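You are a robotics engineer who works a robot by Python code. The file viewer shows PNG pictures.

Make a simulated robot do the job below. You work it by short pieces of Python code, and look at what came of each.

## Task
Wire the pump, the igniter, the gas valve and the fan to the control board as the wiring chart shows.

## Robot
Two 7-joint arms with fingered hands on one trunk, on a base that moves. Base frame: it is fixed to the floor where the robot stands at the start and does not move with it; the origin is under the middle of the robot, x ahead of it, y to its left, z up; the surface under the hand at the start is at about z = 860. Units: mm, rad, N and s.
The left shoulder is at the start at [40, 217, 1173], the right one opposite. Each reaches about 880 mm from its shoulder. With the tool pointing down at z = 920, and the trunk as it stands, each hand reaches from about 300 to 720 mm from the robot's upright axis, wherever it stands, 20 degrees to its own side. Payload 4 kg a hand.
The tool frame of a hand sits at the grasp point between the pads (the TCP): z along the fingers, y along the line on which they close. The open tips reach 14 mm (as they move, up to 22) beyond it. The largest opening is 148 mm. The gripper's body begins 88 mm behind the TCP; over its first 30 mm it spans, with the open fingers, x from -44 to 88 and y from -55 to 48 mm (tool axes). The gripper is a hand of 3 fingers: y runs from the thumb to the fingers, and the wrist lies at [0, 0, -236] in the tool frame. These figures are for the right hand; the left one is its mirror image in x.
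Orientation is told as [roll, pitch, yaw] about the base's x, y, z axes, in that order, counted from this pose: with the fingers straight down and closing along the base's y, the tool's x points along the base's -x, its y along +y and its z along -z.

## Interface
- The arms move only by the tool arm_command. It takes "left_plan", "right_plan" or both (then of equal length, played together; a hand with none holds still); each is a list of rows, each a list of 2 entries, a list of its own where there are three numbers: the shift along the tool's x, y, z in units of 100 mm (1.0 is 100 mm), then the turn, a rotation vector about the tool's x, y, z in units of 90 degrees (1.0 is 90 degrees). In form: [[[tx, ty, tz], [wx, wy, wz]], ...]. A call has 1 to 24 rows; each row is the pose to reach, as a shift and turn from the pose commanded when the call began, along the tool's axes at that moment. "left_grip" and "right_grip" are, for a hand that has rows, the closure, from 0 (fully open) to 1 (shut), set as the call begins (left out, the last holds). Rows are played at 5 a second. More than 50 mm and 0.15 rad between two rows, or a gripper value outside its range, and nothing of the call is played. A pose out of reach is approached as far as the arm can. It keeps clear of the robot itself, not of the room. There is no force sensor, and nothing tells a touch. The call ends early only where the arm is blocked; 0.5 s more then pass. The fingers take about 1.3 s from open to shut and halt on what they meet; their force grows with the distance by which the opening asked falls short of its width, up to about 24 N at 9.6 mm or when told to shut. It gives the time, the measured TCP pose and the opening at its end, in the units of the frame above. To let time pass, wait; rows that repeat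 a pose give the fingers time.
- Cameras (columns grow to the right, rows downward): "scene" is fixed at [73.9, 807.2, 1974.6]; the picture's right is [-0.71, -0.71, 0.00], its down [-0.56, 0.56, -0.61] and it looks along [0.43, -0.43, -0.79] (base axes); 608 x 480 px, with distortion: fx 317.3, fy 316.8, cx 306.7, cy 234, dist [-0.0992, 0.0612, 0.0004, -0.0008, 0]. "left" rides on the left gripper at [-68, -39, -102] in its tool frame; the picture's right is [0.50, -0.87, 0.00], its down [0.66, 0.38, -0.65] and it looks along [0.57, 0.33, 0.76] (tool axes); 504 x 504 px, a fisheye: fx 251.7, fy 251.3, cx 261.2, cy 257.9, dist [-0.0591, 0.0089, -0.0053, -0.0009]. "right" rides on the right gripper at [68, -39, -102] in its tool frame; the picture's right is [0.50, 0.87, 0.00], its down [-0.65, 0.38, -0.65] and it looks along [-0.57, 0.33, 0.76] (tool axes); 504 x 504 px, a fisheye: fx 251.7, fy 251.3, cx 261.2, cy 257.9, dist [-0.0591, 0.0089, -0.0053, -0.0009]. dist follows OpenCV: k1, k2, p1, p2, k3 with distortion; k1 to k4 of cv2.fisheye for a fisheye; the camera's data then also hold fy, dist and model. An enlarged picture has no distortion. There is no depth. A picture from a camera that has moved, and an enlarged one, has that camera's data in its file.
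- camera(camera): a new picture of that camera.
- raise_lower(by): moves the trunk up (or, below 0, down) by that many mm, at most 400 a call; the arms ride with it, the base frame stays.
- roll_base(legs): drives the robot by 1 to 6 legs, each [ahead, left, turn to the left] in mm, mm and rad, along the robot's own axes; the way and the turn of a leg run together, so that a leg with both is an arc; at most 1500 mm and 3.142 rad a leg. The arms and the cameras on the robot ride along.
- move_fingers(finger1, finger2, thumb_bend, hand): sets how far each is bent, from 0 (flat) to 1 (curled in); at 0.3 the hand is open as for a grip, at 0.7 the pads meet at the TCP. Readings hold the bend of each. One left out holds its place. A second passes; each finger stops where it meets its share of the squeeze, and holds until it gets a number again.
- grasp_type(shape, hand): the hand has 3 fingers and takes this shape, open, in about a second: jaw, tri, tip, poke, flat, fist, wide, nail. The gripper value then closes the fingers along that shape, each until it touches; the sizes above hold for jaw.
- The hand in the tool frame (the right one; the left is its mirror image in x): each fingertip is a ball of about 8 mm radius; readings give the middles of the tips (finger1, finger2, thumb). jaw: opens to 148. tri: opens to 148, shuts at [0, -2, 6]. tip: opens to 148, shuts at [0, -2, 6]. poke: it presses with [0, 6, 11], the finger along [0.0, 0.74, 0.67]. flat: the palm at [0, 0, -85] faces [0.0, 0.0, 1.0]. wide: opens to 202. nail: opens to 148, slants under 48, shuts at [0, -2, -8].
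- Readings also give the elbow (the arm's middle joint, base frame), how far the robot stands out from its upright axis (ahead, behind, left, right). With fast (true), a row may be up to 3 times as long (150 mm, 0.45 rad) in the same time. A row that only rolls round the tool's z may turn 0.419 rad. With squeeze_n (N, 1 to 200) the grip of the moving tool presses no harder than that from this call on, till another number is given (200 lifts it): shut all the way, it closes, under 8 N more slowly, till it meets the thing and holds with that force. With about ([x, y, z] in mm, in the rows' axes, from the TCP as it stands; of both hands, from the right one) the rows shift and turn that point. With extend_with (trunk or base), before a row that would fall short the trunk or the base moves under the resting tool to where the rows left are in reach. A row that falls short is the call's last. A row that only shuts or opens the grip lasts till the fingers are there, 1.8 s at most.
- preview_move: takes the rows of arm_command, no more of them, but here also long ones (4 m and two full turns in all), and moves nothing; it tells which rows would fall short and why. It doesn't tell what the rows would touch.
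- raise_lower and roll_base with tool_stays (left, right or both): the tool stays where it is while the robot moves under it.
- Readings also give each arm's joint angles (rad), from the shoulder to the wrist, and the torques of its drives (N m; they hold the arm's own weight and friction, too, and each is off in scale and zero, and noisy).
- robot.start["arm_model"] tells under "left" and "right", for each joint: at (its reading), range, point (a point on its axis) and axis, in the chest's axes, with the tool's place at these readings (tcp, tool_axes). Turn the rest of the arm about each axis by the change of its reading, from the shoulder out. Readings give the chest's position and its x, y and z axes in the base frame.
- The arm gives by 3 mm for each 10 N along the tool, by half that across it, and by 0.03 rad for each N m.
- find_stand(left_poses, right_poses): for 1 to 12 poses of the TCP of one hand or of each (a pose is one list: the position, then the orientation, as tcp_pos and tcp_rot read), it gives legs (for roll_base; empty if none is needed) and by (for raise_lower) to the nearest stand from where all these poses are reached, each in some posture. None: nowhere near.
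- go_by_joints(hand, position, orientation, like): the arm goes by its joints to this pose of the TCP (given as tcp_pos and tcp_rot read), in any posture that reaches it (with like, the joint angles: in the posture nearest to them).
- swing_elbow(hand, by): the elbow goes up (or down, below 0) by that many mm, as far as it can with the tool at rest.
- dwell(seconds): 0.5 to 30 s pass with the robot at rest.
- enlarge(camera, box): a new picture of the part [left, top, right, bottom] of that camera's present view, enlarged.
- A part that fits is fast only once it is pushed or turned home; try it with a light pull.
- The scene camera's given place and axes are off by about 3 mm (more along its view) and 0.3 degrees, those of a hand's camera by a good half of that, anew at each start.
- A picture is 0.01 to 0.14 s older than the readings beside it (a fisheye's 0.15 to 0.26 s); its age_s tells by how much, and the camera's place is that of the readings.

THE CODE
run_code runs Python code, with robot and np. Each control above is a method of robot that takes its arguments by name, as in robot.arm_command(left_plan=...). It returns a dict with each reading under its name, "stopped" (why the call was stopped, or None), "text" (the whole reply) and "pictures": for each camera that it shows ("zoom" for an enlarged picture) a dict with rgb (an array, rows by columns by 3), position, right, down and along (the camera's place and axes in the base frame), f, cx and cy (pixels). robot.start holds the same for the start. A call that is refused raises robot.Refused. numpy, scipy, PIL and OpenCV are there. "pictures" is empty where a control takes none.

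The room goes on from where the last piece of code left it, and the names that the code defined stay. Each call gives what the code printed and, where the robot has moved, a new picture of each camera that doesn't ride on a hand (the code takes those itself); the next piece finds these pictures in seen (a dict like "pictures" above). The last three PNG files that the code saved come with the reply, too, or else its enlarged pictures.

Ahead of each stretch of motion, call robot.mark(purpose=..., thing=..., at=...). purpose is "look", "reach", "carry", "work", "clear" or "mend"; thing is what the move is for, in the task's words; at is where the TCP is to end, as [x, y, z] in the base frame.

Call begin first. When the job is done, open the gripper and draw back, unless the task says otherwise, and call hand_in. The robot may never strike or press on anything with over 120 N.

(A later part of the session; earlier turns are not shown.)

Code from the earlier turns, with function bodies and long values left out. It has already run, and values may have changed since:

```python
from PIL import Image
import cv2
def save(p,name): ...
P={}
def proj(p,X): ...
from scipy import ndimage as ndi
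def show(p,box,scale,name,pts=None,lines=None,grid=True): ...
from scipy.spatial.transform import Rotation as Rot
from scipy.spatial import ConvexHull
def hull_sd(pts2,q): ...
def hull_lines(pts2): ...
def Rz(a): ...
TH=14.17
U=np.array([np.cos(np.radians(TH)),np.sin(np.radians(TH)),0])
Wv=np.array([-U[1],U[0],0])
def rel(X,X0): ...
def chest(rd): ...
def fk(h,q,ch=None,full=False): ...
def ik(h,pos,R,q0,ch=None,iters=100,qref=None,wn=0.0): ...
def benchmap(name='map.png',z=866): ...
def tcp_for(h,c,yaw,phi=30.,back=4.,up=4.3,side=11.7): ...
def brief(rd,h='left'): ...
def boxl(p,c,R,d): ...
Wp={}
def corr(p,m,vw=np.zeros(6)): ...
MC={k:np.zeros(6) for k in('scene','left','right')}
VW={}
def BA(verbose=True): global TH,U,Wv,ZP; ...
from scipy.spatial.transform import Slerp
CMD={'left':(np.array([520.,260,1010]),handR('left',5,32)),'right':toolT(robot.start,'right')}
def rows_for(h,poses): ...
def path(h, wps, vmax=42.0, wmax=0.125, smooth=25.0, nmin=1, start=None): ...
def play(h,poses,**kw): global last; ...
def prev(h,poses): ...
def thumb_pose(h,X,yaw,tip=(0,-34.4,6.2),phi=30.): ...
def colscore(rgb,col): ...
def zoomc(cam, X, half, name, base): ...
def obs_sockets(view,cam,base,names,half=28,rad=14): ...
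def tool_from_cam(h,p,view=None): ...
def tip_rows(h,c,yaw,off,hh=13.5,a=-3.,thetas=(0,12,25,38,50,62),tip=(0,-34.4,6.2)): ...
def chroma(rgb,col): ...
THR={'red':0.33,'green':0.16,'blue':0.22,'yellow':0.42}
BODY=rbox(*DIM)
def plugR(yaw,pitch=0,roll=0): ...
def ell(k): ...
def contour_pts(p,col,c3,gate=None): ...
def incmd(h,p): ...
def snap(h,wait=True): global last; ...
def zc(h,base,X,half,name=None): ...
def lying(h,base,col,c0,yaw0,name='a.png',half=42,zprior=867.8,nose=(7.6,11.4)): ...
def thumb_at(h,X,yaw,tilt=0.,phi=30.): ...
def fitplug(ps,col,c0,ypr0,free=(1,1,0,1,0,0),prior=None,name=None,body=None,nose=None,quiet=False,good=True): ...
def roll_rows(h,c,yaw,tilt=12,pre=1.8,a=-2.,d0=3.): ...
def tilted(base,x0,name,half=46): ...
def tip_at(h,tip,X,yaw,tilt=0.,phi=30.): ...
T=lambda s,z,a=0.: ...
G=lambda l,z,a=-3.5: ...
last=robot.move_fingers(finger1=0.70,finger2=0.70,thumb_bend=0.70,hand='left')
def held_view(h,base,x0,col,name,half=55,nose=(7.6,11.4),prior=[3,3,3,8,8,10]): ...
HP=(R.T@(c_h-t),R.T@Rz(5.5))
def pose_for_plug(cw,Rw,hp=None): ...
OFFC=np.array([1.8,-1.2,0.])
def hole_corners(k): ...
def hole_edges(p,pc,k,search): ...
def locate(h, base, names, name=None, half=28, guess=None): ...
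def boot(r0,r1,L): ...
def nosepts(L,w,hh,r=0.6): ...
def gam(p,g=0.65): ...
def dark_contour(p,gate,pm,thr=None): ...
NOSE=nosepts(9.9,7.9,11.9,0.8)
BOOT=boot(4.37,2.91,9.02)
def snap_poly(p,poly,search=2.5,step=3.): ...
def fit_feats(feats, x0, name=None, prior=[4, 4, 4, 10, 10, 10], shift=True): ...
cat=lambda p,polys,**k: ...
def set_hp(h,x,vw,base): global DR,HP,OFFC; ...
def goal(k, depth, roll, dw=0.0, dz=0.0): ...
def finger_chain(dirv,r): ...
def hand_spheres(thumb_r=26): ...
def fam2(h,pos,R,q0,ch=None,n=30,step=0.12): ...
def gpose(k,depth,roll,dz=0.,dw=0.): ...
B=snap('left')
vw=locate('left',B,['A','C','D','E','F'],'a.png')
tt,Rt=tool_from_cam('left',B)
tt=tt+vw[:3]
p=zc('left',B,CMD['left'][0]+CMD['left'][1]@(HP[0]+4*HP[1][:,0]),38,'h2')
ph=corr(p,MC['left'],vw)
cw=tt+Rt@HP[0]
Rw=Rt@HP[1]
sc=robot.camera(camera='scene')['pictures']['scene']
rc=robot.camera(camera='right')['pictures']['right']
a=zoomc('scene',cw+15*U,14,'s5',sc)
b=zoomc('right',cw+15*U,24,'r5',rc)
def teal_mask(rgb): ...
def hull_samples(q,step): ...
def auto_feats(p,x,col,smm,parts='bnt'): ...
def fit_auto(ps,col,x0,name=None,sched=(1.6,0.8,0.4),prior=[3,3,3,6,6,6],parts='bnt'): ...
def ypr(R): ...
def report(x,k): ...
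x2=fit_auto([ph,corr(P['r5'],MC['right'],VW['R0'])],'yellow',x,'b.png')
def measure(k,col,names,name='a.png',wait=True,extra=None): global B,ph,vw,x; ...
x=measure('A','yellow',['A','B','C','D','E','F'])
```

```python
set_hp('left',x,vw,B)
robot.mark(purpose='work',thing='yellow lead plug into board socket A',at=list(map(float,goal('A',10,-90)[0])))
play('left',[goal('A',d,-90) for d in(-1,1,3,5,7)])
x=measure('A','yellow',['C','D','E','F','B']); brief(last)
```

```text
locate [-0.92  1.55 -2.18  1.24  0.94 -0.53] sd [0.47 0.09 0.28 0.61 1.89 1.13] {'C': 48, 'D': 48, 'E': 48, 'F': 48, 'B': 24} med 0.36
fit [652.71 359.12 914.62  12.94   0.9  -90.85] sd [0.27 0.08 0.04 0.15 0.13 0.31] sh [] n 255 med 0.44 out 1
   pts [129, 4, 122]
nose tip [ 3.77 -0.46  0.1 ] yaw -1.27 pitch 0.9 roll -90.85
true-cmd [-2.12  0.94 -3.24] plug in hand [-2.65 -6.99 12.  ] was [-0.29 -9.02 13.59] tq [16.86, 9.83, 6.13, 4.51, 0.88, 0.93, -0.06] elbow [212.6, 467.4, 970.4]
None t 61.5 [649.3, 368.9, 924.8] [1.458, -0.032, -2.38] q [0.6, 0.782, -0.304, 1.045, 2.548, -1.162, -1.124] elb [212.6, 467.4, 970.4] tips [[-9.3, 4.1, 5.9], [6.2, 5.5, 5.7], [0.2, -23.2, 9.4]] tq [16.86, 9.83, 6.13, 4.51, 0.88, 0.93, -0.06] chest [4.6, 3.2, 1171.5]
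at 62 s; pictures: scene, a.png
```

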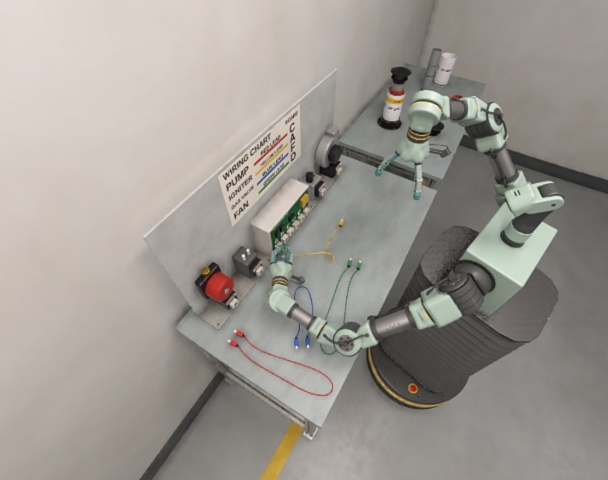

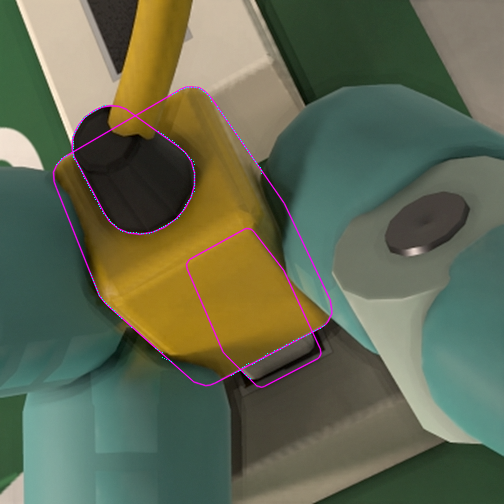

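```python
HP0=HP
def measure_in(k,col,names,depth,name='a.png',wait=True):
    global B,vw,ph,x
    B=snap('left',wait); vw=locate('left',B,names)
    tt,Rt=tool_from_cam('left',B); tt=tt+vw[:3]
    p=zc('left',B,CMD['left'][0]+CMD['left'][1]@(HP[0]+4*HP[1][:,0]),48,'h2'); ph=corr(p,MC['left'],vw)
    x=fit_auto([ph],col,np.r_[Wp[k]+(depth-23)*U,TH,0,-90],name,sched=(2,1,0.6,0.4),parts='bt'); report(x,k)
    print('true-cmd',rel(tt,CMD['left'][0]),'plug in hand',Rt.T@(x[:3]-tt),'was',HP[0],'tq',last['left_joint torques'],'tips',last['left_fingertips'],'elbow',last['left_elbow'])
    return x
x=measure_in('A','yellow',['C','D','E','F','B'],5)
```

```text
locate [-0.58  0.17 -1.47  0.97  0.62 -1.5 ] sd [0.47 0.1  0.28 0.62 1.89 1.09] {'C': 48, 'D': 48, 'E': 48, 'F': 48, 'B': 24} med 0.41
fit [653.12 358.73 913.55  13.73  -2.37 -90.8 ] sd [0.26 0.08 0.04 0.16 0.14 0.29] sh [] n 259 med 0.58 out 5
   pts [145, 114]
nose tip [ 4.06 -0.63  0.34] yaw -0.48 pitch -2.37 roll -90.8
true-cmd [-1.82  1.01 -2.23] plug in hand [-2.91 -9.03 12.69] was [-0.29 -9.02 13.59] tq [16.27, 10.02, 6.09, 3.8, 0.86, 0.89, -0.12] tips [[-8.3, 3.0, 5.8], [6.2, 4.2, 5.8], [-0.1, -23.8, 11.6]] elbow [212.6, 467.4, 970.4]
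at 62 s; pictures: scene, a.png
```

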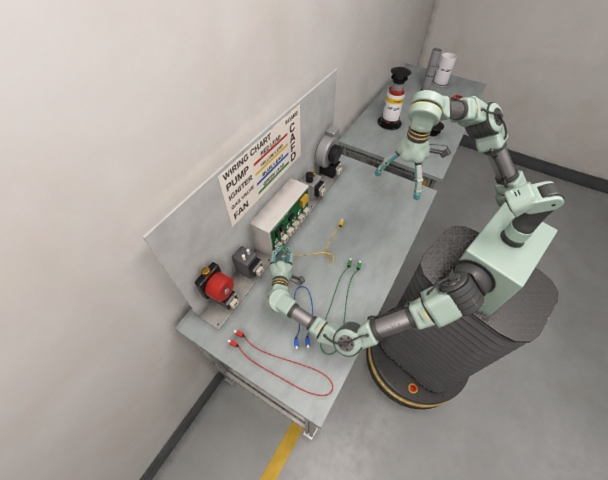

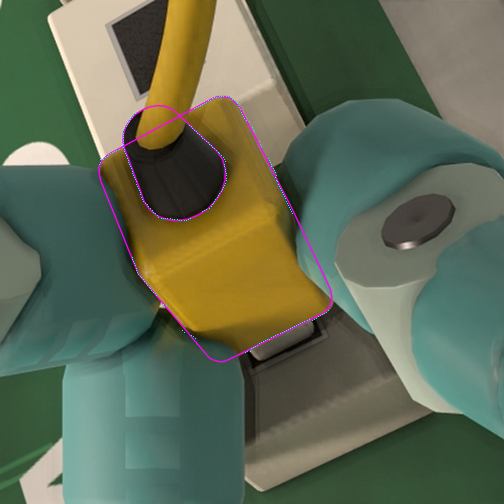

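```python
play('left',[goal('A',7,-90,dz=0.8)],squeeze_n=200)
last=robot.move_fingers(finger1=0.72,finger2=0.72,thumb_bend=0.8,hand='left'); brief(last)
x=measure_in('A','yellow',['C','D','E','F','B'],4.2,'b.png')
play('left',[goal('A',d,-90,dz=0.8) for d in(8.5,10,11.5)]); brief(last)
x=measure_in('A','yellow',['C','D','E','F','B'],6)
```

```text
None t 63.8 [649.0, 368.3, 925.9] [1.458, -0.033, -2.378] q [0.6, 0.784, -0.304, 1.049, 2.546, -1.159, -1.121] elb [212.6, 467.4, 970.4] tips [[-5.5, 5.2, 4.6], [6.4, 5.4, 5.3], [-0.2, -19.6, 8.8]] tq [18.14, 11.04, 6.9, 4.99, 1.41, 0.91, -0.13] chest [5.9, 3.4, 1172.4]
locate [-1.8   2.87 -1.43 -1.34 -0.14 -0.16] sd [0.59 0.18 0.29 0.83 1.92 1.87] {'C': 21, 'D': 15, 'E': 0, 'F': 0, 'B': 33} med 0.34
fit [643.11 363.28 913.36   6.86  -5.09 -94.86] sd [1.93 0.64 0.44 1.63 0.59 1.  ] sh [] n 59 med 0.36 out 5
   pts [52, 7]
nose tip [-4.79  3.5   1.24] yaw -7.35 pitch -5.09 roll -94.86
true-cmd [-1.15  0.97 -2.94] plug in hand [ -7.54 -10.63   2.24] was [-0.29 -9.02 13.59] tq [17.92, 10.41, 7.22, 4.68, 1.47, 0.89, -0.16] tips [[-5.5, 5.2, 4.6], [6.4, 5.4, 5.3], [-0.2, -19.6, 8.8]] elbow [212.6, 467.4, 970.4]
None t 65.3 [649.3, 368.7, 925.7] [1.458, -0.033, -2.382] q [0.616, 0.777, -0.307, 1.026, 2.548, -1.176, -1.121] elb [217.2, 464.9, 971.5] tips [[-5.5, 5.2, 4.6], [6.0, 4.9, 4.2], [-0.2, -19.6, 8.8]] tq [20.36, 9.78, 7.42, 3.88, 1.33, 2.17, -0.21] chest [2.9, 2.6, 1171.5]
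locate [-0.82  1.44 -1.93 -0.47  0.14 -0.16] sd [0.68 0.31 0.31 1.21 1.94 1.93] {'C': 14, 'D': 0, 'E': 0, 'F': 0, 'B': 29} med 0.13
fit [650.08 361.85 913.48   8.     3.52 -91.06] sd [2.61 0.85 0.53 1.95 1.05 1.03] sh [] n 67 med 0.35 out 10
   pts [67]
nose tip [ 1.71  0.85 -2.09] yaw -6.2 pitch 3.52 roll -91.06
true-cmd [-5.17  1.53 -2.99] plug in hand [-4.12 -9.69  8.28] was [-0.29 -9.02 13.59] tq [20.07, 9.65, 7.56, 3.94, 1.25, 2.31, -0.18] tips [[-5.5, 5.2, 4.6], [6.0, 4.9, 4.2], [0.3, -20.3, 9.1]] elbow [220.5, 466.2, 971.6]
at 66 s; pictures: scene, b.png, a.png
```

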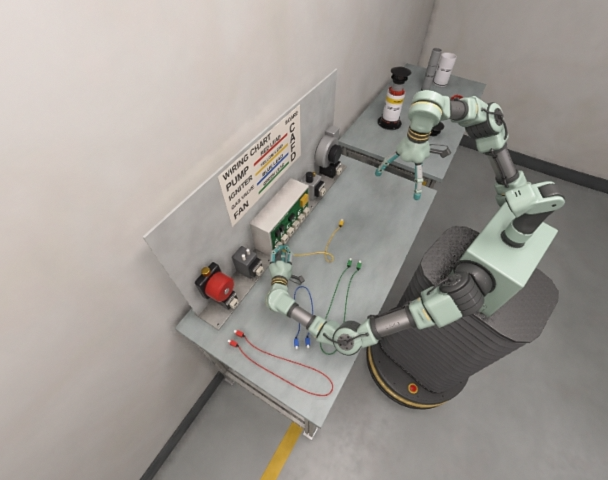

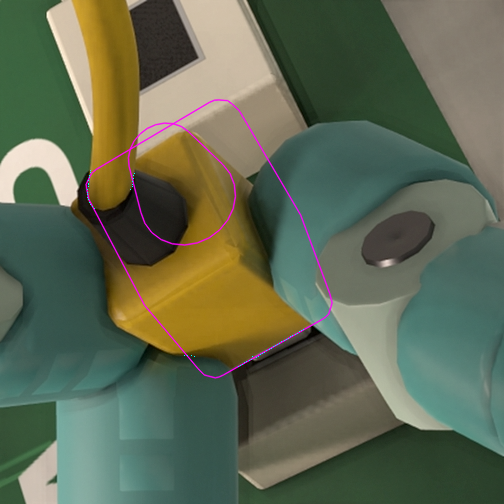

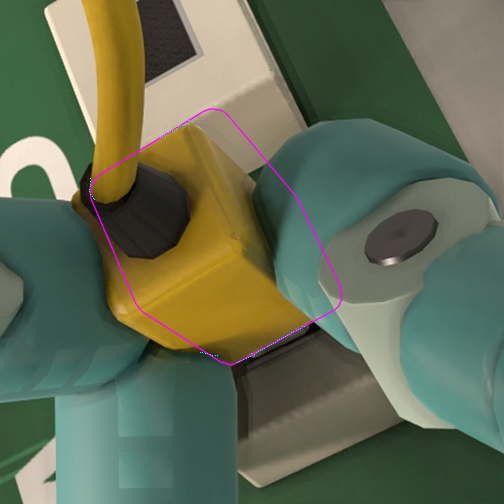

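```python
best=None
import io,contextlib
for pit in (6,12,18):
  for yw in (-4,2):
    Rp=plugR(TH+yw,pit,-90); x0=np.r_[Wp['A']+(-3.5)*U-13*Rp[:,0]+[0,0,1],TH+yw,pit,-90]
    with contextlib.redirect_stdout(io.StringIO()):
        xx=fit_auto([ph],'yellow',x0,None,sched=(2.5,1.5,0.8,0.4),parts='bt',prior=[4,4,4,10,10,10]); n=sum(len(e) for _,_,e in auto_feats(ph,xx,'yellow',0.2,'bt'))
    print(n,end=' '); report(xx,'A')
    if best is None or n>best[0]: best=(n,xx)
x=fit_auto([ph],'yellow',best[1],'a.png',sched=(0.5,0.3),parts='bt'); report(x,'A')
tt,Rt=tool_from_cam('left',B); tt=tt+vw[:3]
print('tips in plug frame',(np.array(last['left_fingertips'])@Rt.T+tt-x[:3])@plugR(*x[3:])); print('tips rel socket',[rel(q,Wp['A']) for q in np.array(last['left_fingertips'])@Rt.T+tt])
sc=robot.camera(camera='scene')['pictures']['scene']; rc=robot.camera(camera='right')['pictures']['right']
a=zoomc('scene',Wp['A']-10*U,12,'s5',sc); b=zoomc('right',Wp['A']-10*U,20,'r5',rc)
Image.fromarray(np.hstack([np.pad(a['rgb'],((0,24),(0,0),(0,0))),b['rgb']])).save('c.png')
```

```text
248 nose tip [ 4.3   0.18 -0.14] yaw -4.18 pitch 5.55 roll -90.39
249 nose tip [ 4.3   0.18 -0.15] yaw -4.18 pitch 5.56 roll -90.4
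249 nose tip [ 4.3   0.19 -0.15] yaw -4.17 pitch 5.56 roll -90.4
248 nose tip [ 4.29  0.18 -0.14] yaw -4.18 pitch 5.55 roll -90.39
63 nose tip [-19.97   8.09   2.09] yaw -20.81 pitch -2.31 roll -92.5
68 nose tip [-9.24  0.13 -4.16] yaw -20.47 pitch 9.87 roll -128.08
fit [652.92 361.04 916.23  10.03   5.56 -90.43] sd [0.22 0.07 0.04 0.14 0.16 0.32] sh [] n 248 med 0.34 out 3
   pts [135, 113]
nose tip [ 4.28  0.19 -0.15] yaw -4.18 pitch 5.56 roll -90.43
tips in plug frame [[ -5.65 -12.02   2.39]
 [  3.71 -12.33   9.08]
 [  1.82  13.39   3.94]]
tips rel socket [array([-22.82,   4.65,  14.57]), array([-13.01,  10.64,  13.92]), array([-17.76,   5.65, -11.46])]
at 66 s; pictures: a.png, c.png
```

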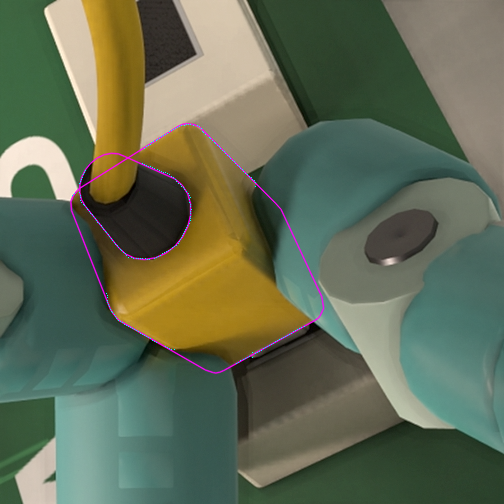

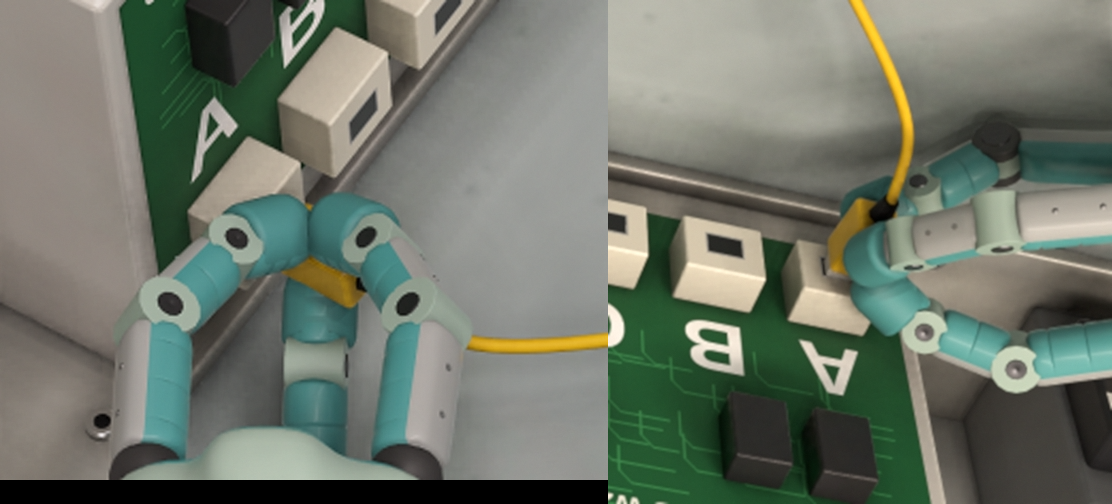

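```python
def force(tq,tq0,q,h='left'):
    p,Rt,pts,axs=fk(h,np.array(q),None,True); J=np.cross(axs,p-pts)/1000; w=1/np.array([0.8,0.8,0.5,0.5,0.12,0.12,0.08])
    F=np.linalg.lstsq(J*w[:,None],(np.array(tq)-tq0)*w,rcond=None)[0]; return np.array([F@U,F@Wv,F[2]])
tq0=np.array([13.92,10.26,5.6,3.75,0.64,0.46,-0.11]); qq=last['left_joint angles']
for tq in ([16.86,9.83,6.13,4.51,0.88,0.93,-0.06],[16.27,10.02,6.09,3.8,0.86,0.89,-0.12],[17.92,10.41,7.22,4.68,1.47,0.89,-0.16],[20.07,9.65,7.56,3.94,1.25,2.31,-0.18]): print(force(tq,tq0,qq))
```

```text
[ 3.33 -2.07  1.44]
[ 2.73 -1.04  1.16]
[ 1.04 -0.61  4.32]
[11.31 -3.1   3.21]
at 66 s; pictures: none, as the robot has not moved
```

```python
OFF_free=OFFC.copy(); DR_free=DR.copy()
tt,Rt=tool_from_cam('left',B); tt=tt+vw[:3]; Rt=Rot.from_rotvec(vw[3:]*1e-3).as_matrix()@Rt
HP=(Rt.T@(x[:3]-tt),Rt.T@plugR(*x[3:]))
g=goal('A',5.2,-90); print(rel(g[0],CMD['left'][0]),Rot.from_matrix(g[1]@CMD['left'][1].T).as_rotvec(degrees=True))
Sx=hand_spheres(21); Wd=Sx[:,:3]@g[1].T+g[0]-OFFC; print('lowest',(Wd[:,2]-Sx[:,3]).min(),'front',((Wd-Wp['A'])@U+Sx[:,3]).max())
robot.mark(purpose='mend',thing='yellow lead plug: set it straight in socket A',at=list(map(float,g[0])))
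play('left',path('left',[g],vmax=3,wmax=0.045))
x=measure_in('A','yellow',['B','C','D','E','F'],4.3); print(force(last['left_joint torques'],tq0,last['left_joint angles']))
```

```text
[-4.21 -1.45 -3.88] [ 1.11 -4.98  3.87]
lowest 862.2902827619789 front 1.2532693914271391
locate [-1.07 -0.01 -1.25 -0.26  0.11  0.29] sd [0.44 0.08 0.29 0.71 1.92 1.16] {'B': 27, 'C': 22, 'D': 24, 'E': 28, 'F': 33} med 0.41
fit [653.47 359.85 914.4   13.56   0.5  -90.08] sd [0.23 0.05 0.06 0.14 0.2  0.36] sh [] n 214 med 0.54 out 2
   pts [119, 95]
nose tip [4.69 0.31 0.04] yaw -0.65 pitch 0.5 roll -90.08
true-cmd [-2.02  1.   -1.56] plug in hand [-2.59 -6.35  9.96] was [-2.71 -6.62 10.49] tq [16.62, 10.17, 6.41, 4.16, 0.94, 0.99, -0.15] tips [[-5.9, 6.0, 4.7], [7.4, 5.1, 4.2], [0.2, -20.3, 9.1]] elbow [197.5, 461.7, 951.2]
[ 3.45 -1.3   1.86]
at 68 s; pictures: scene, a.png
```

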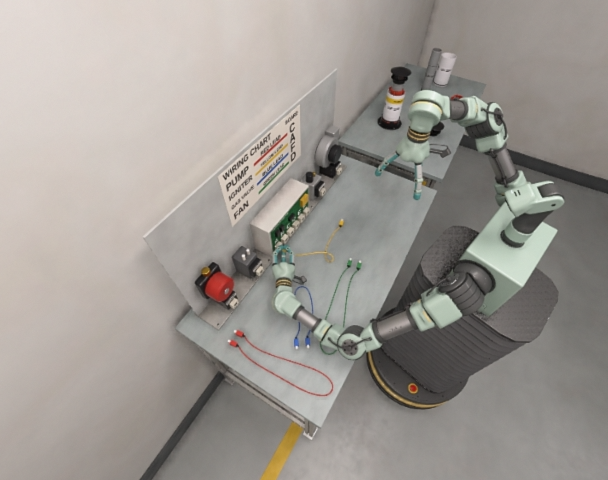

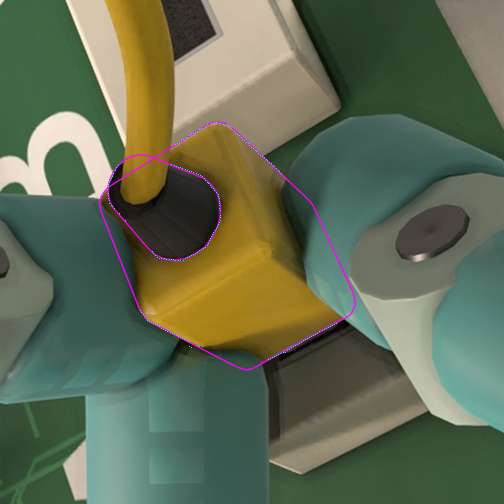

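```python
robot.mark(purpose='work',thing='yellow lead plug: press it home in socket A',at=list(map(float,goal('A',10,-90)[0])))
for d in (8,10.5):
    play('left',[goal('A',d-1.3,-90,dw=-0.25*(d-6.5)),goal('A',d,-90,dw=-0.25*(d-5))])
    print(d,force(last['left_joint torques'],tq0,last['left_joint angles']),rel(np.array(last['left_tcp_pos']),CMD['left'][0]),last['left_fingertips'])
x=measure_in('A','yellow',['B','C','D','E','F'],6.5); print(force(last['left_joint torques'],tq0,last['left_joint angles']))
```

```text
8 [ 7.76 -2.73  2.08] [-2.71  0.25  0.9 ] [[-5.9, 6.0, 4.7], [5.9, 5.4, 5.6], [0.2, -20.3, 9.1]]
10.5 [12.5  -3.99  1.48] [-4.87  0.99  0.8 ] [[-5.9, 6.0, 4.7], [5.9, 5.4, 5.6], [0.2, -20.3, 9.1]]
locate [-1.35  1.63 -1.26  0.96  0.41 -0.01] sd [0.65 0.13 0.3  0.73 1.93 1.72] {'B': 20, 'C': 12, 'D': 12, 'E': 15, 'F': 19} med 0.49
fit [654.08 359.84 913.9   13.98  -0.49 -89.85] sd [0.22 0.05 0.06 0.14 0.16 0.31] sh [] n 245 med 0.36 out 3
   pts [129, 116]
nose tip [ 5.27  0.31 -0.06] yaw -0.23 pitch -0.49 roll -89.85
true-cmd [-5.96  2.32 -1.63] plug in hand [-3.27 -6.77  9.66] was [-2.71 -6.62 10.49] tq [18.63, 9.68, 6.87, 3.67, 0.86, 2.23, -0.18] tips [[-5.9, 6.0, 4.7], [5.9, 5.4, 5.6], [0.2, -20.3, 9.1]] elbow [201.7, 458.8, 951.3]
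[12.56 -3.44  1.57]
at 69 s; pictures: scene, a.png
```

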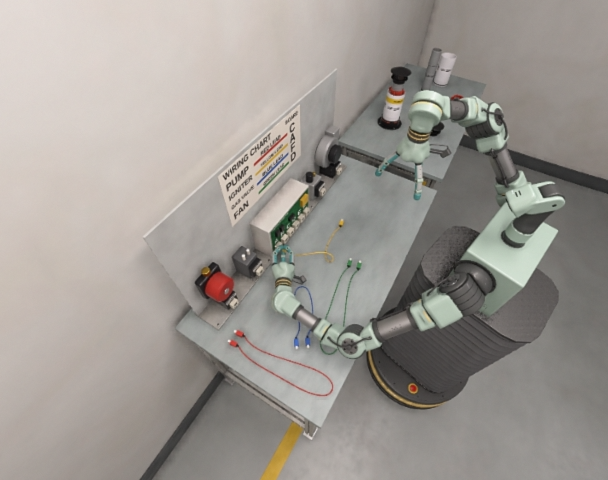

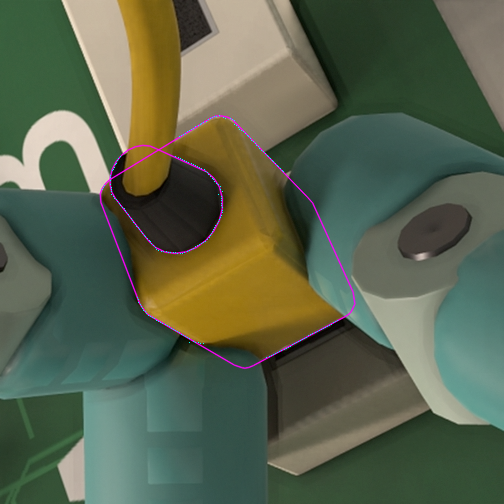

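```python
Fprev=12.5
for d in (13,15.5,18):
    play('left',[goal('A',d-1.2,-90,dw=-0.25*(d-6.2)),goal('A',d,-90,dw=-0.25*(d-5))])
    F=force(last['left_joint torques'],tq0,last['left_joint angles'])
    print(d,F,rel(np.array(last['left_tcp_pos']),CMD['left'][0]),last['left_fingertips'])
    if F[0]<Fprev+1: break
    Fprev=F[0]
x=measure_in('A','yellow',['B','C','D','E','F'],7.5); print(force(last['left_joint torques'],tq0,last['left_joint angles']))
rc=robot.camera(camera='right')['pictures']['right']; save(zoomc('right',Wp['A']-10*U,20,'r5',rc),'b.png')
```

```text
13 [12.71 -5.27  1.92] [-3.12  1.68  0.3 ] [[-6.8, 4.4, 4.2], [5.9, 5.4, 5.6], [0.2, -20.3, 9.1]]
locate [-0.68  0.15 -0.91  0.84  0.33  0.29] sd [0.56 0.11 0.29 0.73 1.93 1.52] {'B': 23, 'C': 14, 'D': 15, 'E': 19, 'F': 23} med 0.65
fit [657.42 360.11 914.1   14.77  -0.34 -89.53] sd [0.22 0.06 0.06 0.16 0.16 0.33] sh [] n 233 med 0.31 out 1
   pts [119, 114]
nose tip [8.58 0.07 0.08] yaw 0.56 pitch -0.34 roll -89.53
true-cmd [-5.19  2.57 -2.32] plug in hand [-3.29 -5.84  9.78] was [-2.71 -6.62 10.49] tq [19.56, 9.6, 7.37, 5.31, 1.3, 2.14, -0.16] tips [[-6.6, 7.0, 6.6], [5.2, 7.4, 4.1], [-0.5, -19.3, 8.8]] elbow [206.0, 460.3, 954.3]
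[11.36 -4.42  3.94]
at 71 s; pictures: scene, a.png, b.png
```

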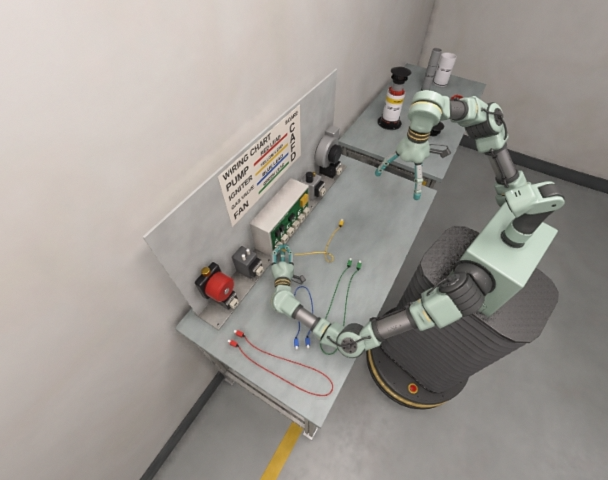

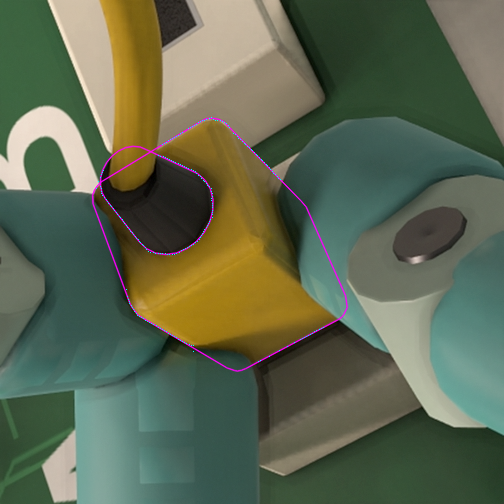

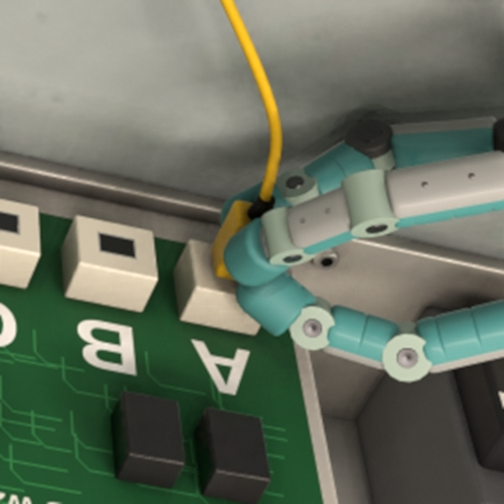

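```python
d=16.5
play('left',[goal('A',d-1.7,-90,dw=-1.8,dz=-0.3),goal('A',d,-90,dw=-1.9,dz=-0.5)])
print(force(last['left_joint torques'],tq0,last['left_joint angles']),rel(np.array(last['left_tcp_pos']),CMD['left'][0]),last['left_fingertips'])
x=measure_in('A','yellow',['B','C','D','E','F'],9.5); print(force(last['left_joint torques'],tq0,last['left_joint angles']))
tt,Rt=tool_from_cam('left',B); tt=tt+vw[:3]; print('tips rel socket',[rel(q,Wp['A']) for q in np.array(last['left_fingertips'])@Rt.T+tt])
rc=robot.camera(camera='right')['pictures']['right']; p=zoomc('right',Wp['A']-10*U,20,'r5',rc); pc=corr(p,MC['right'],VW['R0']); Rp=plugR(*x[3:])
show(p,(140,160,340,360),4,'b.png',lines=hull_lines(proj(pc,BODY@Rp.T+x[:3]))+boxl(pc,Wp['A']+8*U,Rz(TH),[16,29,25]))
```

```text
[17.39 -4.12  0.78] [-5.99  1.62 -0.5 ] [[-8.2, 5.3, 4.9], [4.6, 5.4, 4.3], [-0.4, -20.7, 8.2]]
locate [-0.68  1.96 -1.59  0.17  0.33  0.21] sd [0.48 0.1  0.29 0.7  1.91 1.23] {'B': 21, 'C': 32, 'D': 31, 'E': 27, 'F': 21} med 0.19
fit [657.88 360.52 912.82  16.59  -2.94 -89.66] sd [0.26 0.07 0.07 0.19 0.17 0.36] sh [] n 224 med 0.6 out 10
   pts [105, 119]
nose tip [ 9.08  1.08 -0.16] yaw 2.38 pitch -2.94 roll -89.66
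true-cmd [-6.82  2.18 -1.69] plug in hand [-4.12 -7.3   8.68] was [-2.71 -6.62 10.49] tq [19.4, 9.72, 7.19, 3.68, 0.76, 2.8, -0.18] tips [[-8.2, 5.3, 4.9], [4.6, 5.4, 4.3], [-0.4, -20.7, 8.2]] elbow [210.2, 455.8, 951.0]
[16.55 -4.01  1.23]
tips rel socket [array([-19.38,   0.08,  11.28]), array([-9.04,  7.61, 11.97]), array([-11.01,   3.58, -14.51])]
at 72 s; pictures: scene, a.png, b.png
```

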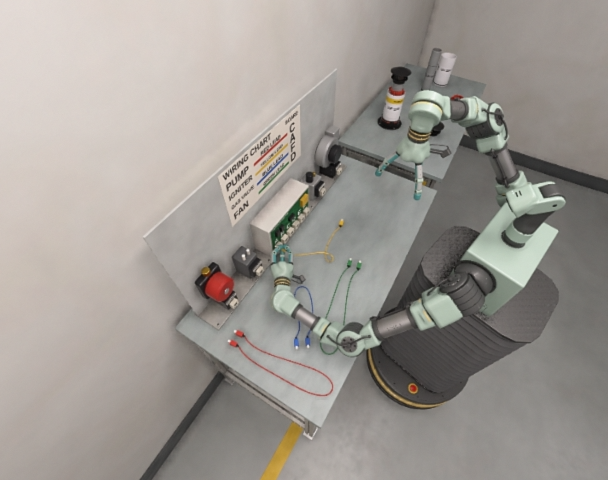

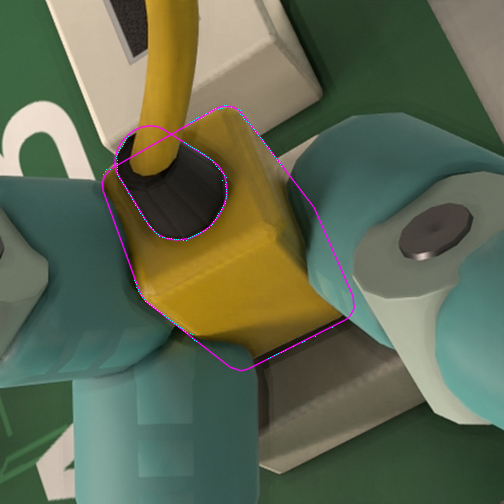

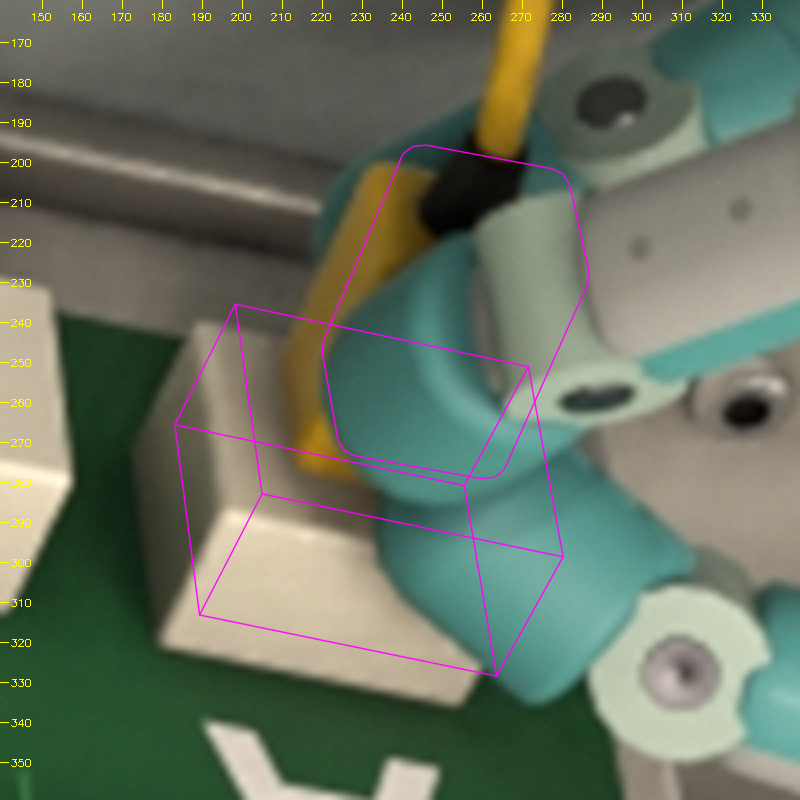

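```python
Sx=hand_spheres(21); Wd=Sx[:,:3]@Rt.T+tt; lo=Wd[:,2]-Sx[:,3]; print('lowest',[(i,round(lo[i],1)) for i in np.argsort(lo)[:5]])
robot.mark(purpose='work',thing='yellow lead plug: light pull to check it holds in socket A',at=list(map(float,goal('A',7.5,-90)[0])))
play('left',[goal('A',13.5,-90,dw=-1.0),goal('A',10.5,-90,dw=-0.3,dz=0.2),goal('A',7.5,-90,dw=0.3,dz=0.3)])
x=measure_in('A','yellow',['B','C','D','E','F'],9); print(force(last['left_joint torques'],tq0,last['left_joint angles']))
```

```text
lowest [(np.int64(52), np.float64(861.8)), (np.int64(42), np.float64(865.1)), (np.int64(41), np.float64(865.1)), (np.int64(43), np.float64(867.9)), (np.int64(40), np.float64(868.5))]
locate [-1.09  0.35 -1.55  0.39  0.25 -0.71] sd [0.6  0.18 0.31 0.81 1.93 1.73] {'B': 16, 'C': 24, 'D': 21, 'E': 15, 'F': 0} med 0.14
fit [658.53 360.13 913.48  14.38  -2.21 -89.17] sd [0.24 0.09 0.07 0.24 0.17 0.36] sh [] n 214 med 0.32 out 5
   pts [96, 118]
nose tip [ 9.64 -0.34  0.21] yaw 0.17 pitch -2.21 roll -89.17
true-cmd [ 0.94  0.14 -1.88] plug in hand [-3.1 -7.2 10.2] was [-2.71 -6.62 10.49] tq [15.04, 10.43, 5.87, 5.45, 1.15, 0.0, -0.15] tips [[-7.1, 5.5, 4.6], [5.7, 4.7, 4.8], [-0.1, -21.6, 8.6]] elbow [204.3, 459.8, 950.5]
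[-3.79 -0.61  2.79]
at 74 s; pictures: scene, a.png
```

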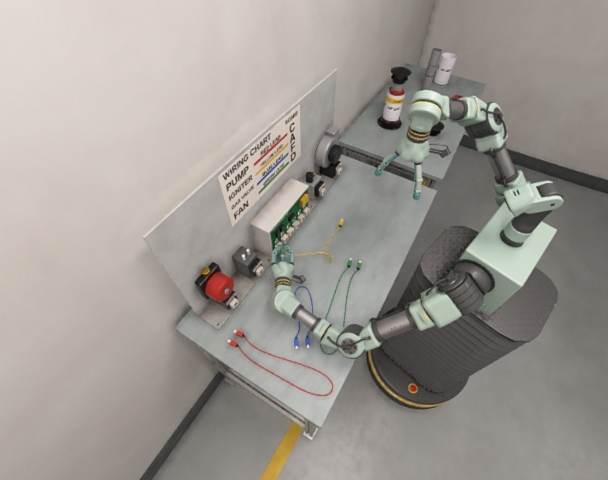

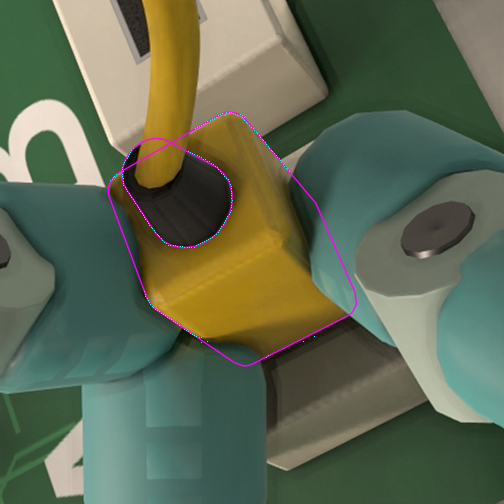

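```python
def scene_plug(col,c0,yaw0,name='a.png',half=18):
    sc=robot.camera(camera='scene')['pictures']['scene']; c0=np.r_[c0[:2],ZP]
    p=corr(zoomc('scene',c0,half,'sp',sc),MC['scene'])
    x=fitplug(p,col,c0,[yaw0,0,0],name=name,nose=(8,12),good=False,prior=[20,20,2,40,10,10]); return x[:3],x[3]
acc=benchmap('b.png')
cy,yy=scene_plug('yellow',np.array([603,53.]),-55)
qn2=np.array([1.3,0.3,-1.4,1.4,1.4,-1.3,-0.5])
t,R=tcp_for('left',cy,yy); print(t)
for q in fam2('left',t,R,qn2,n=8,step=0.3)[::2]: print(q,fk('left',q,None,True)[2][3].round())
```

```text
fit [600.72  63.17 867.68 -61.35   0.     0.  ] sd [0.07 0.09 0.44] n 113 inl 79 med 0.42
[587.1   63.7  877.18]
[ 1.93  0.3  -2.55  1.59  2.46 -0.3  -1.97] [ 384.  309. 1272.]
[ 1.89  0.35 -2.45  1.59  2.24 -0.37 -1.76] [ 383.  325. 1259.]
[ 1.75  0.47 -2.17  1.59  1.94 -0.62 -1.49] [ 379.  360. 1214.]
[ 1.53  0.56 -1.79  1.59  1.79 -0.94 -1.36] [ 369.  385. 1149.]
[ 1.27  0.56 -1.38  1.59  1.71 -1.27 -1.3 ] [ 356.  385. 1080.]
[ 1.03  0.47 -0.97  1.59  1.65 -1.62 -1.26] [ 341.  360. 1012.]
[ 0.84  0.3  -0.59  1.59  1.6  -2.   -1.24] [325. 307. 955.]
[ 0.74  0.05 -0.23  1.59  1.53 -2.39 -1.24] [311. 229. 921.]
[ 0.72 -0.22  0.12  1.59  1.39 -2.72 -1.33] [302. 139. 923.]
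at 74 s; pictures: b.png, a.png
```

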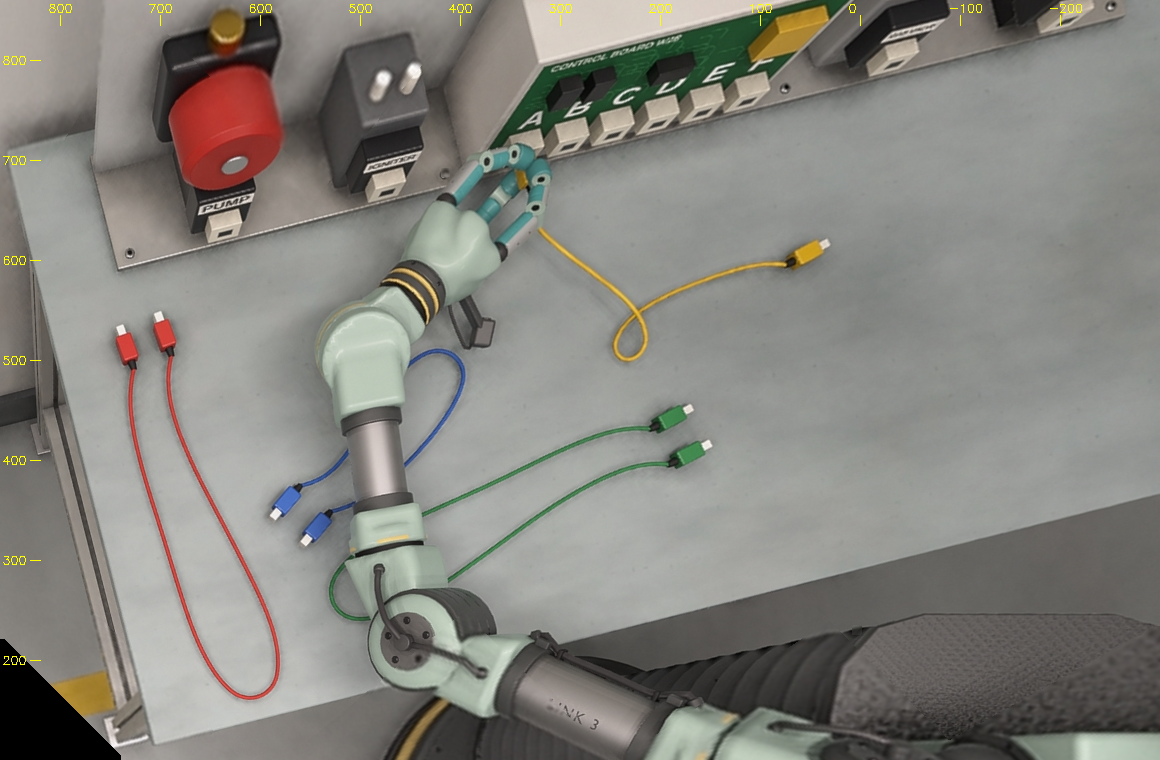

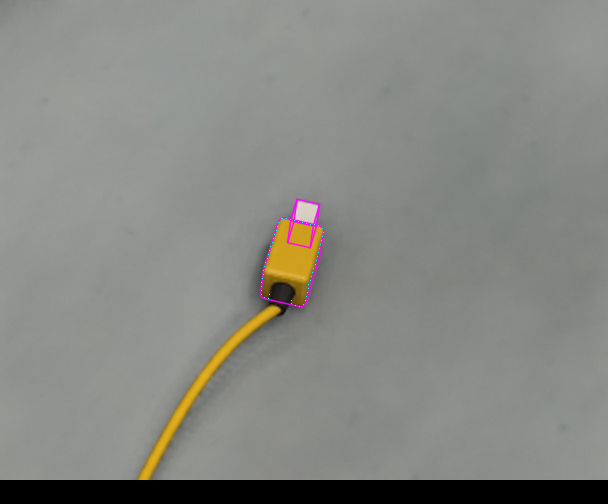

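```python
FM=np.array([0,4.2,5.6])
def grasp_pose(c,yaw,phi,tilt=-6.,a=-5.,l=-16.5,z=4.7): return tip_at('left',FM,np.array(c)+Rz(yaw)@[a,l,z],yaw,tilt,phi)
def nominal_hp(phi,tilt=-6.):
    t,R=grasp_pose(np.zeros(3),0,phi,tilt,l=-12.5); return (R.T@(-t),R.T@plugR(0,0,-2))
def goal_hp(k,depth,hp): return pose_for_plug(Wp[k]+(depth-23)*U,plugR(TH,0,-90),hp)
c0,Rc0=chest(last); c0=np.array([4.5,2,1174.])
for phi in (35,42):
  hp=nominal_hp(phi)
  for k,sh in [('IGN',(0,0)),('IGN',(0,-60)),('IGN',(150,0)),('F',(0,0)),('GAS',(0,0)),('FAN',(0,0)),('FAN',(0,-60)),('FAN',(-120,0)),('D',(0,0)),('C',(0,0)),('C',(250,0)),('PUMP',(250,0))]:
    t,R=goal_hp(k,14,hp); ch=(c0+sh[0]*Wv+[0,0,sh[1]],Rc0); F=fam2('left',t,R,np.array([0.7,0.6,-0.4,1.0,2.3,-1.0,-1.1]),ch,n=14,step=0.2)
    if not F: print(phi,k,sh,'none'); continue
    F=np.array(F); out=[]
    for q5 in (2.8,2.5,2.2):
        q=F[np.argmin(abs(F[:,4]-q5))]; out.append((round(q[4],2),round(q[5],2),round(fk('left',q,ch,True)[2][3][2])))
    print(phi,k,sh,'q4',F[0][3].round(2),[tuple(map(float,o)) for o in out])
  Sx=hand_spheres(21); t,R=goal_hp('A',10,hp); Wd=Sx[:,:3]@R.T+t; lo=Wd[:,2]-Sx[:,3]; print('lowest',[(int(i),round(float(lo[i]),1)) for i in np.argsort(lo)[:3]],'axis',R[:,2])
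```

```text
35 IGN (0, 0) q4 0.61 [(2.8, -1.47, 1011.0), (2.56, -1.57, 999.0), (2.21, -1.76, 987.0)]
35 IGN (0, -60) q4 0.83 [(2.77, -1.35, 967.0), (2.54, -1.47, 948.0), (2.24, -1.71, 928.0)]
35 IGN (150, 0) q4 1.18 [(2.84, -0.75, 1001.0), (2.48, -0.89, 965.0), (2.17, -1.13, 929.0)]
35 F (0, 0) q4 1.34 [(2.84, -0.17, 1001.0), (2.45, -0.21, 988.0), (2.17, -0.27, 973.0)]
35 GAS (0, 0) q4 1.17 [(1.43, -0.27, 950.0), (1.43, -0.27, 950.0), (1.43, -0.27, 950.0)]
35 FAN (0, 0) q4 0.32 [(2.79, -0.28, 1033.0), (2.47, -0.3, 1031.0), (2.16, -0.34, 1029.0)]
35 FAN (0, -60) q4 0.69 [(1.27, -0.15, 970.0), (1.27, -0.15, 970.0), (1.27, -0.15, 970.0)]
35 FAN (-120, 0) q4 1.05 [(1.38, -0.24, 958.0), (1.38, -0.24, 958.0), (1.38, -0.24, 958.0)]
35 D (0, 0) q4 1.33 [(2.82, -0.38, 1002.0), (2.55, -0.43, 984.0), (2.18, -0.59, 950.0)]
35 C (0, 0) q4 1.29 [(2.79, -0.51, 1000.0), (2.53, -0.58, 978.0), (2.19, -0.77, 941.0)]
35 C (250, 0) q4 1.22 [(1.83, 0.89, 1155.0), (1.83, 0.89, 1155.0), (1.83, 0.89, 1155.0)]
35 PUMP (250, 0) q4 1.03 [(2.84, -0.99, 1000.0), (2.51, -1.14, 967.0), (2.2, -1.39, 937.0)]
lowest [(52, 867.9), (42, 870.1), (41, 870.1)] axis [ 0.76 -0.65 -0.11]
42 IGN (0, 0) q4 0.9 [(2.83, -1.1, 999.0), (2.47, -1.26, 968.0), (2.15, -1.51, 946.0)]
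42 IGN (0, -60) q4 1.07 [(2.78, -1.0, 966.0), (2.45, -1.18, 928.0), (2.24, -1.36, 906.0)]
42 IGN (150, 0) q4 1.33 [(2.84, -0.47, 1000.0), (2.45, -0.58, 968.0), (2.22, -0.71, 942.0)]
42 F (0, 0) q4 1.44 [(1.36, -0.66, 887.0), (1.36, -0.66, 887.0), (1.36, -0.66, 887.0)]
42 GAS (0, 0) q4 1.25 [(1.04, -0.71, 894.0), (1.04, -0.71, 894.0), (1.04, -0.71, 894.0)]
42 FAN (0, 0) q4 0.5 [(2.3, 0.55, 1081.0), (2.3, 0.55, 1081.0), (2.19, 0.49, 1073.0)]
42 FAN (0, -60) q4 0.77 [(0.7, -0.41, 933.0), (0.7, -0.41, 933.0), (0.7, -0.41, 933.0)]
42 FAN (-120, 0) q4 1.12 [(0.97, -0.63, 912.0), (0.97, -0.63, 912.0), (0.97, -0.63, 912.0)]
42 D (0, 0) q4 1.45 [(2.84, -0.12, 996.0), (2.46, -0.15, 985.0), (2.18, -0.2, 973.0)]
42 C (0, 0) q4 1.42 [(2.77, -0.25, 995.0), (2.49, -0.29, 981.0), (2.22, -0.37, 962.0)]
42 C (250, 0) q4 1.31 [(1.09, -0.74, 888.0), (1.09, -0.74, 888.0), (1.09, -0.74, 888.0)]
42 PUMP (250, 0) q4 1.21 [(2.84, -0.7, 999.0), (2.5, -0.82, 965.0), (2.18, -1.06, 928.0)]
lowest [(52, 865.7), (42, 869.6), (41, 869.6)] axis [ 0.83 -0.55 -0.1 ]
at 74 s; pictures: none, as the robot has not moved
```

```python
def simulate(ps,q0=None,show_=True,thumb=30):
    q=np.array(last['left_joint angles']) if q0 is None else q0; Sx=hand_spheres(thumb); out=[]
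    for t,R in ps:
        q,e,er=ik('left',t,R,q); Wd=Sx[:,:3]@R.T+t; pts=fk('left',q,None,True)[2]
        if show_: print(t.round(),q,round(e,1),'elb',pts[3].round(),'low',(Wd[:,2]-Sx[:,3]).min().round(),'front',((Wd-Wp['A'])@U+Sx[:,3]).max().round())
    return q
PHI=38.
OFFP=np.array([1.8,-1.2,0.])
t0,R0n=goal('A',10,-90)
ret1=(t0-14*R0n[:,2]-3*U+[0,0,1.5],R0n); ret2=(t0-40*R0n[:,2]-12*U+[0,0,14],R0n)
gp=grasp_pose(cy+OFFP,yy,PHI); hov=(gp[0]+[0,0,32],gp[1])
Rm=Slerp([0,1],Rot.from_matrix([R0n,hov[1]]))([0.15,0.7]).as_matrix()
wp=[ret2,(ret2[0]-35*U-25*Wv+[0,0,40],Rm[0]),(hov[0]+[-10,80,45],Rm[1]),hov]
ps=path('left',wp,start=ret1,smooth=14); print(len(ps)); q=simulate([ret1]+ps)
```

```text
18
[641. 377. 925.] [ 0.49  0.77 -0.2   1.13  2.52 -1.06 -1.24] 0.0 elb [196. 467. 951.] low 864.0 front -3.0
[628. 384. 932.] [ 0.45  0.81 -0.18  1.19  2.54 -1.05 -1.22] 0.0 elb [182. 477. 953.] low 871.0 front -14.0
[607. 384. 949.] [ 0.39  0.87 -0.16  1.29  2.54 -1.05 -1.21] 0.0 elb [163. 492. 962.] low 888.0 front -35.0
[595. 371. 966.] [ 0.39  0.91 -0.17  1.38  2.51 -1.06 -1.22] 0.0 elb [158. 502. 972.] low 903.0 front -50.0
[586. 354. 978.] [ 0.41  0.94 -0.18  1.45  2.47 -1.07 -1.23] 0.0 elb [158. 508. 981.] low 914.0 front -63.0
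[584. 329. 976.] [ 0.44  0.93 -0.23  1.49  2.4  -1.08 -1.25] 0.0 elb [165. 506. 982.] low 912.0 front -71.0
[584. 304. 973.] [ 0.48  0.92 -0.27  1.53  2.33 -1.09 -1.27] 0.0 elb [175. 502. 983.] low 911.0 front -76.0
[583. 280. 970.] [ 0.52  0.91 -0.32  1.58  2.25 -1.11 -1.28] 0.0 elb [185. 498. 984.] low 911.0 front -81.0
[582. 255. 967.] [ 0.57  0.89 -0.38  1.62  2.16 -1.13 -1.28] 0.0 elb [197. 493. 986.] low 913.0 front -86.0
[581. 230. 964.] [ 0.62  0.87 -0.43  1.66  2.08 -1.15 -1.27] 0.0 elb [210. 487. 987.] low 915.0 front -90.0
[580. 205. 961.] [ 0.68  0.84 -0.49  1.7   1.99 -1.18 -1.25] 0.0 elb [224. 479. 989.] low 919.0 front -92.0
[579. 180. 958.] [ 0.73  0.81 -0.55  1.73  1.91 -1.22 -1.23] 0.0 elb [239. 469. 992.] low 924.0 front -95.0
[578. 155. 955.] [ 0.79  0.77 -0.61  1.76  1.83 -1.27 -1.21] 0.0 elb [256. 457. 994.] low 929.0 front -98.0
[578. 134. 949.] [ 0.83  0.72 -0.67  1.77  1.77 -1.32 -1.21] 0.0 elb [271. 444. 996.] low 926.0 front -99.0
[580. 117. 940.] [ 0.87  0.68 -0.72  1.77  1.71 -1.37 -1.22] 0.0 elb [285. 431. 997.] low 919.0 front -99.0
[583. 100. 930.] [ 0.9   0.63 -0.77  1.77  1.65 -1.43 -1.24] 0.0 elb [298. 416. 998.] low 910.0 front -100.0
[585.  84. 921.] [ 0.94  0.58 -0.83  1.76  1.6  -1.48 -1.26] 0.0 elb [ 311.  399. 1000.] low 900.0 front -101.0
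[586.  70. 913.] [ 0.96  0.54 -0.87  1.75  1.55 -1.52 -1.27] 0.0 elb [ 321.  385. 1001.] low 893.0 front -102.0
[587.  63. 909.] [ 0.97  0.52 -0.89  1.74  1.53 -1.54 -1.28] 0.0 elb [ 325.  378. 1001.] low 889.0 front -103.0
at 74 s; pictures: none, as the robot has not moved
```

```python
robot.mark(purpose='clear',thing='yellow lead plug in socket A',at=list(map(float,ret2[0])))
play('left',[(t0,R0n)])
last=robot.move_fingers(finger1=0.70,finger2=0.70,thumb_bend=0.59,hand='left'); brief(last); print(force(last['left_joint torques'],tq0,last['left_joint angles']))
play('left',[(t0-3*R0n[:,2]-1.5*U+[0,0,2],R0n),ret1]+ps[:2]); brief(last)
robot.mark(purpose='reach',thing='second yellow lead plug',at=list(map(float,gp[0])))
play('left',ps[2:]); brief(last)
last=robot.move_fingers(finger1=0.705,finger2=0.705,thumb_bend=0.55,hand='left'); brief(last)
B=snap('left',False); save(B,'b.png')
c,yaw=lying('left',B,'yellow',cy+OFFP,yy,nose=(8,12)); print(c,yaw)
sc=robot.camera(camera='scene')['pictures']['scene']; p=zoomc('scene',Wp['A']-15*U,14,'sA',sc); pc=corr(p,MC['scene'])
x=fitplug(pc,'yellow',Wp['A']-13*U,[TH,0,-90],free=(1,1,0,1,0,0),name='c.png'); report(x,'A')
```

```text
None t 75.6 [654.8, 368.2, 924.7] [1.511, 0.045, -2.304] q [0.532, 0.742, -0.222, 1.101, 2.494, -1.049, -1.239] elb [206.0, 459.5, 949.9] tips [[-8.1, 6.2, 4.4], [5.7, 6.2, 5.3], [-0.3, -33.8, 9.6]] tq [13.03, 8.98, 4.49, 3.85, 0.2, 0.26, -0.09] chest [4.8, 3.0, 1170.6]
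[ 1.31 -2.31 -2.29]
None t 77.1 [606.7, 382.8, 948.0] [1.49, 0.102, -2.341] q [0.391, 0.866, -0.15, 1.307, 2.515, -1.035, -1.194] elb [160.2, 491.5, 962.6] tips [[-8.5, 3.5, 5.6], [7.5, 3.7, 6.4], [-1.1, -28.9, 6.6]] tq [12.7, 11.08, 5.47, 3.81, 0.55, 0.26, -0.12] chest [4.6, 3.3, 1170.6]
None t 80.7 [587.2, 63.2, 910.8] [-0.131, 0.662, 1.987] q [0.967, 0.517, -0.878, 1.751, 1.529, -1.548, -1.278] elb [322.6, 377.1, 999.6] tips [[-8.5, 3.5, 5.6], [7.5, 3.7, 6.4], [-1.1, -28.9, 6.6]] tq [17.74, 0.66, 6.1, 2.88, -0.19, 0.54, -0.17] chest [5.1, 1.3, 1170.8]
None t 81.6 [587.0, 63.0, 910.7] [-0.133, 0.663, 1.988] q [0.967, 0.515, -0.878, 1.751, 1.529, -1.546, -1.279] elb [322.6, 377.1, 999.6] tips [[-8.5, 3.5, 5.6], [7.5, 3.7, 6.4], [0.3, -35.8, 5.5]] tq [17.96, 1.41, 6.32, 2.79, -0.12, 0.42, -0.17] chest [5.0, 1.5, 1170.8]
fit [601.68  62.25 866.63 -61.96   0.     0.  ] sd [0.04 0.13 0.09 0.1 ] n 296 inl 268 med 0.37
[601.42  63.07 867.21] -61.962740785027606
fit [657.65 360.88 914.16  11.98   0.   -90.  ] sd [0.07 0.04 0.32] n 144 inl 110 med 0.26
nose tip [ 8.98 -0.36  0.  ] yaw -2.23 pitch 0.0 roll -90.0
at 82 s; pictures: scene, b.png, a.png, c.png
```

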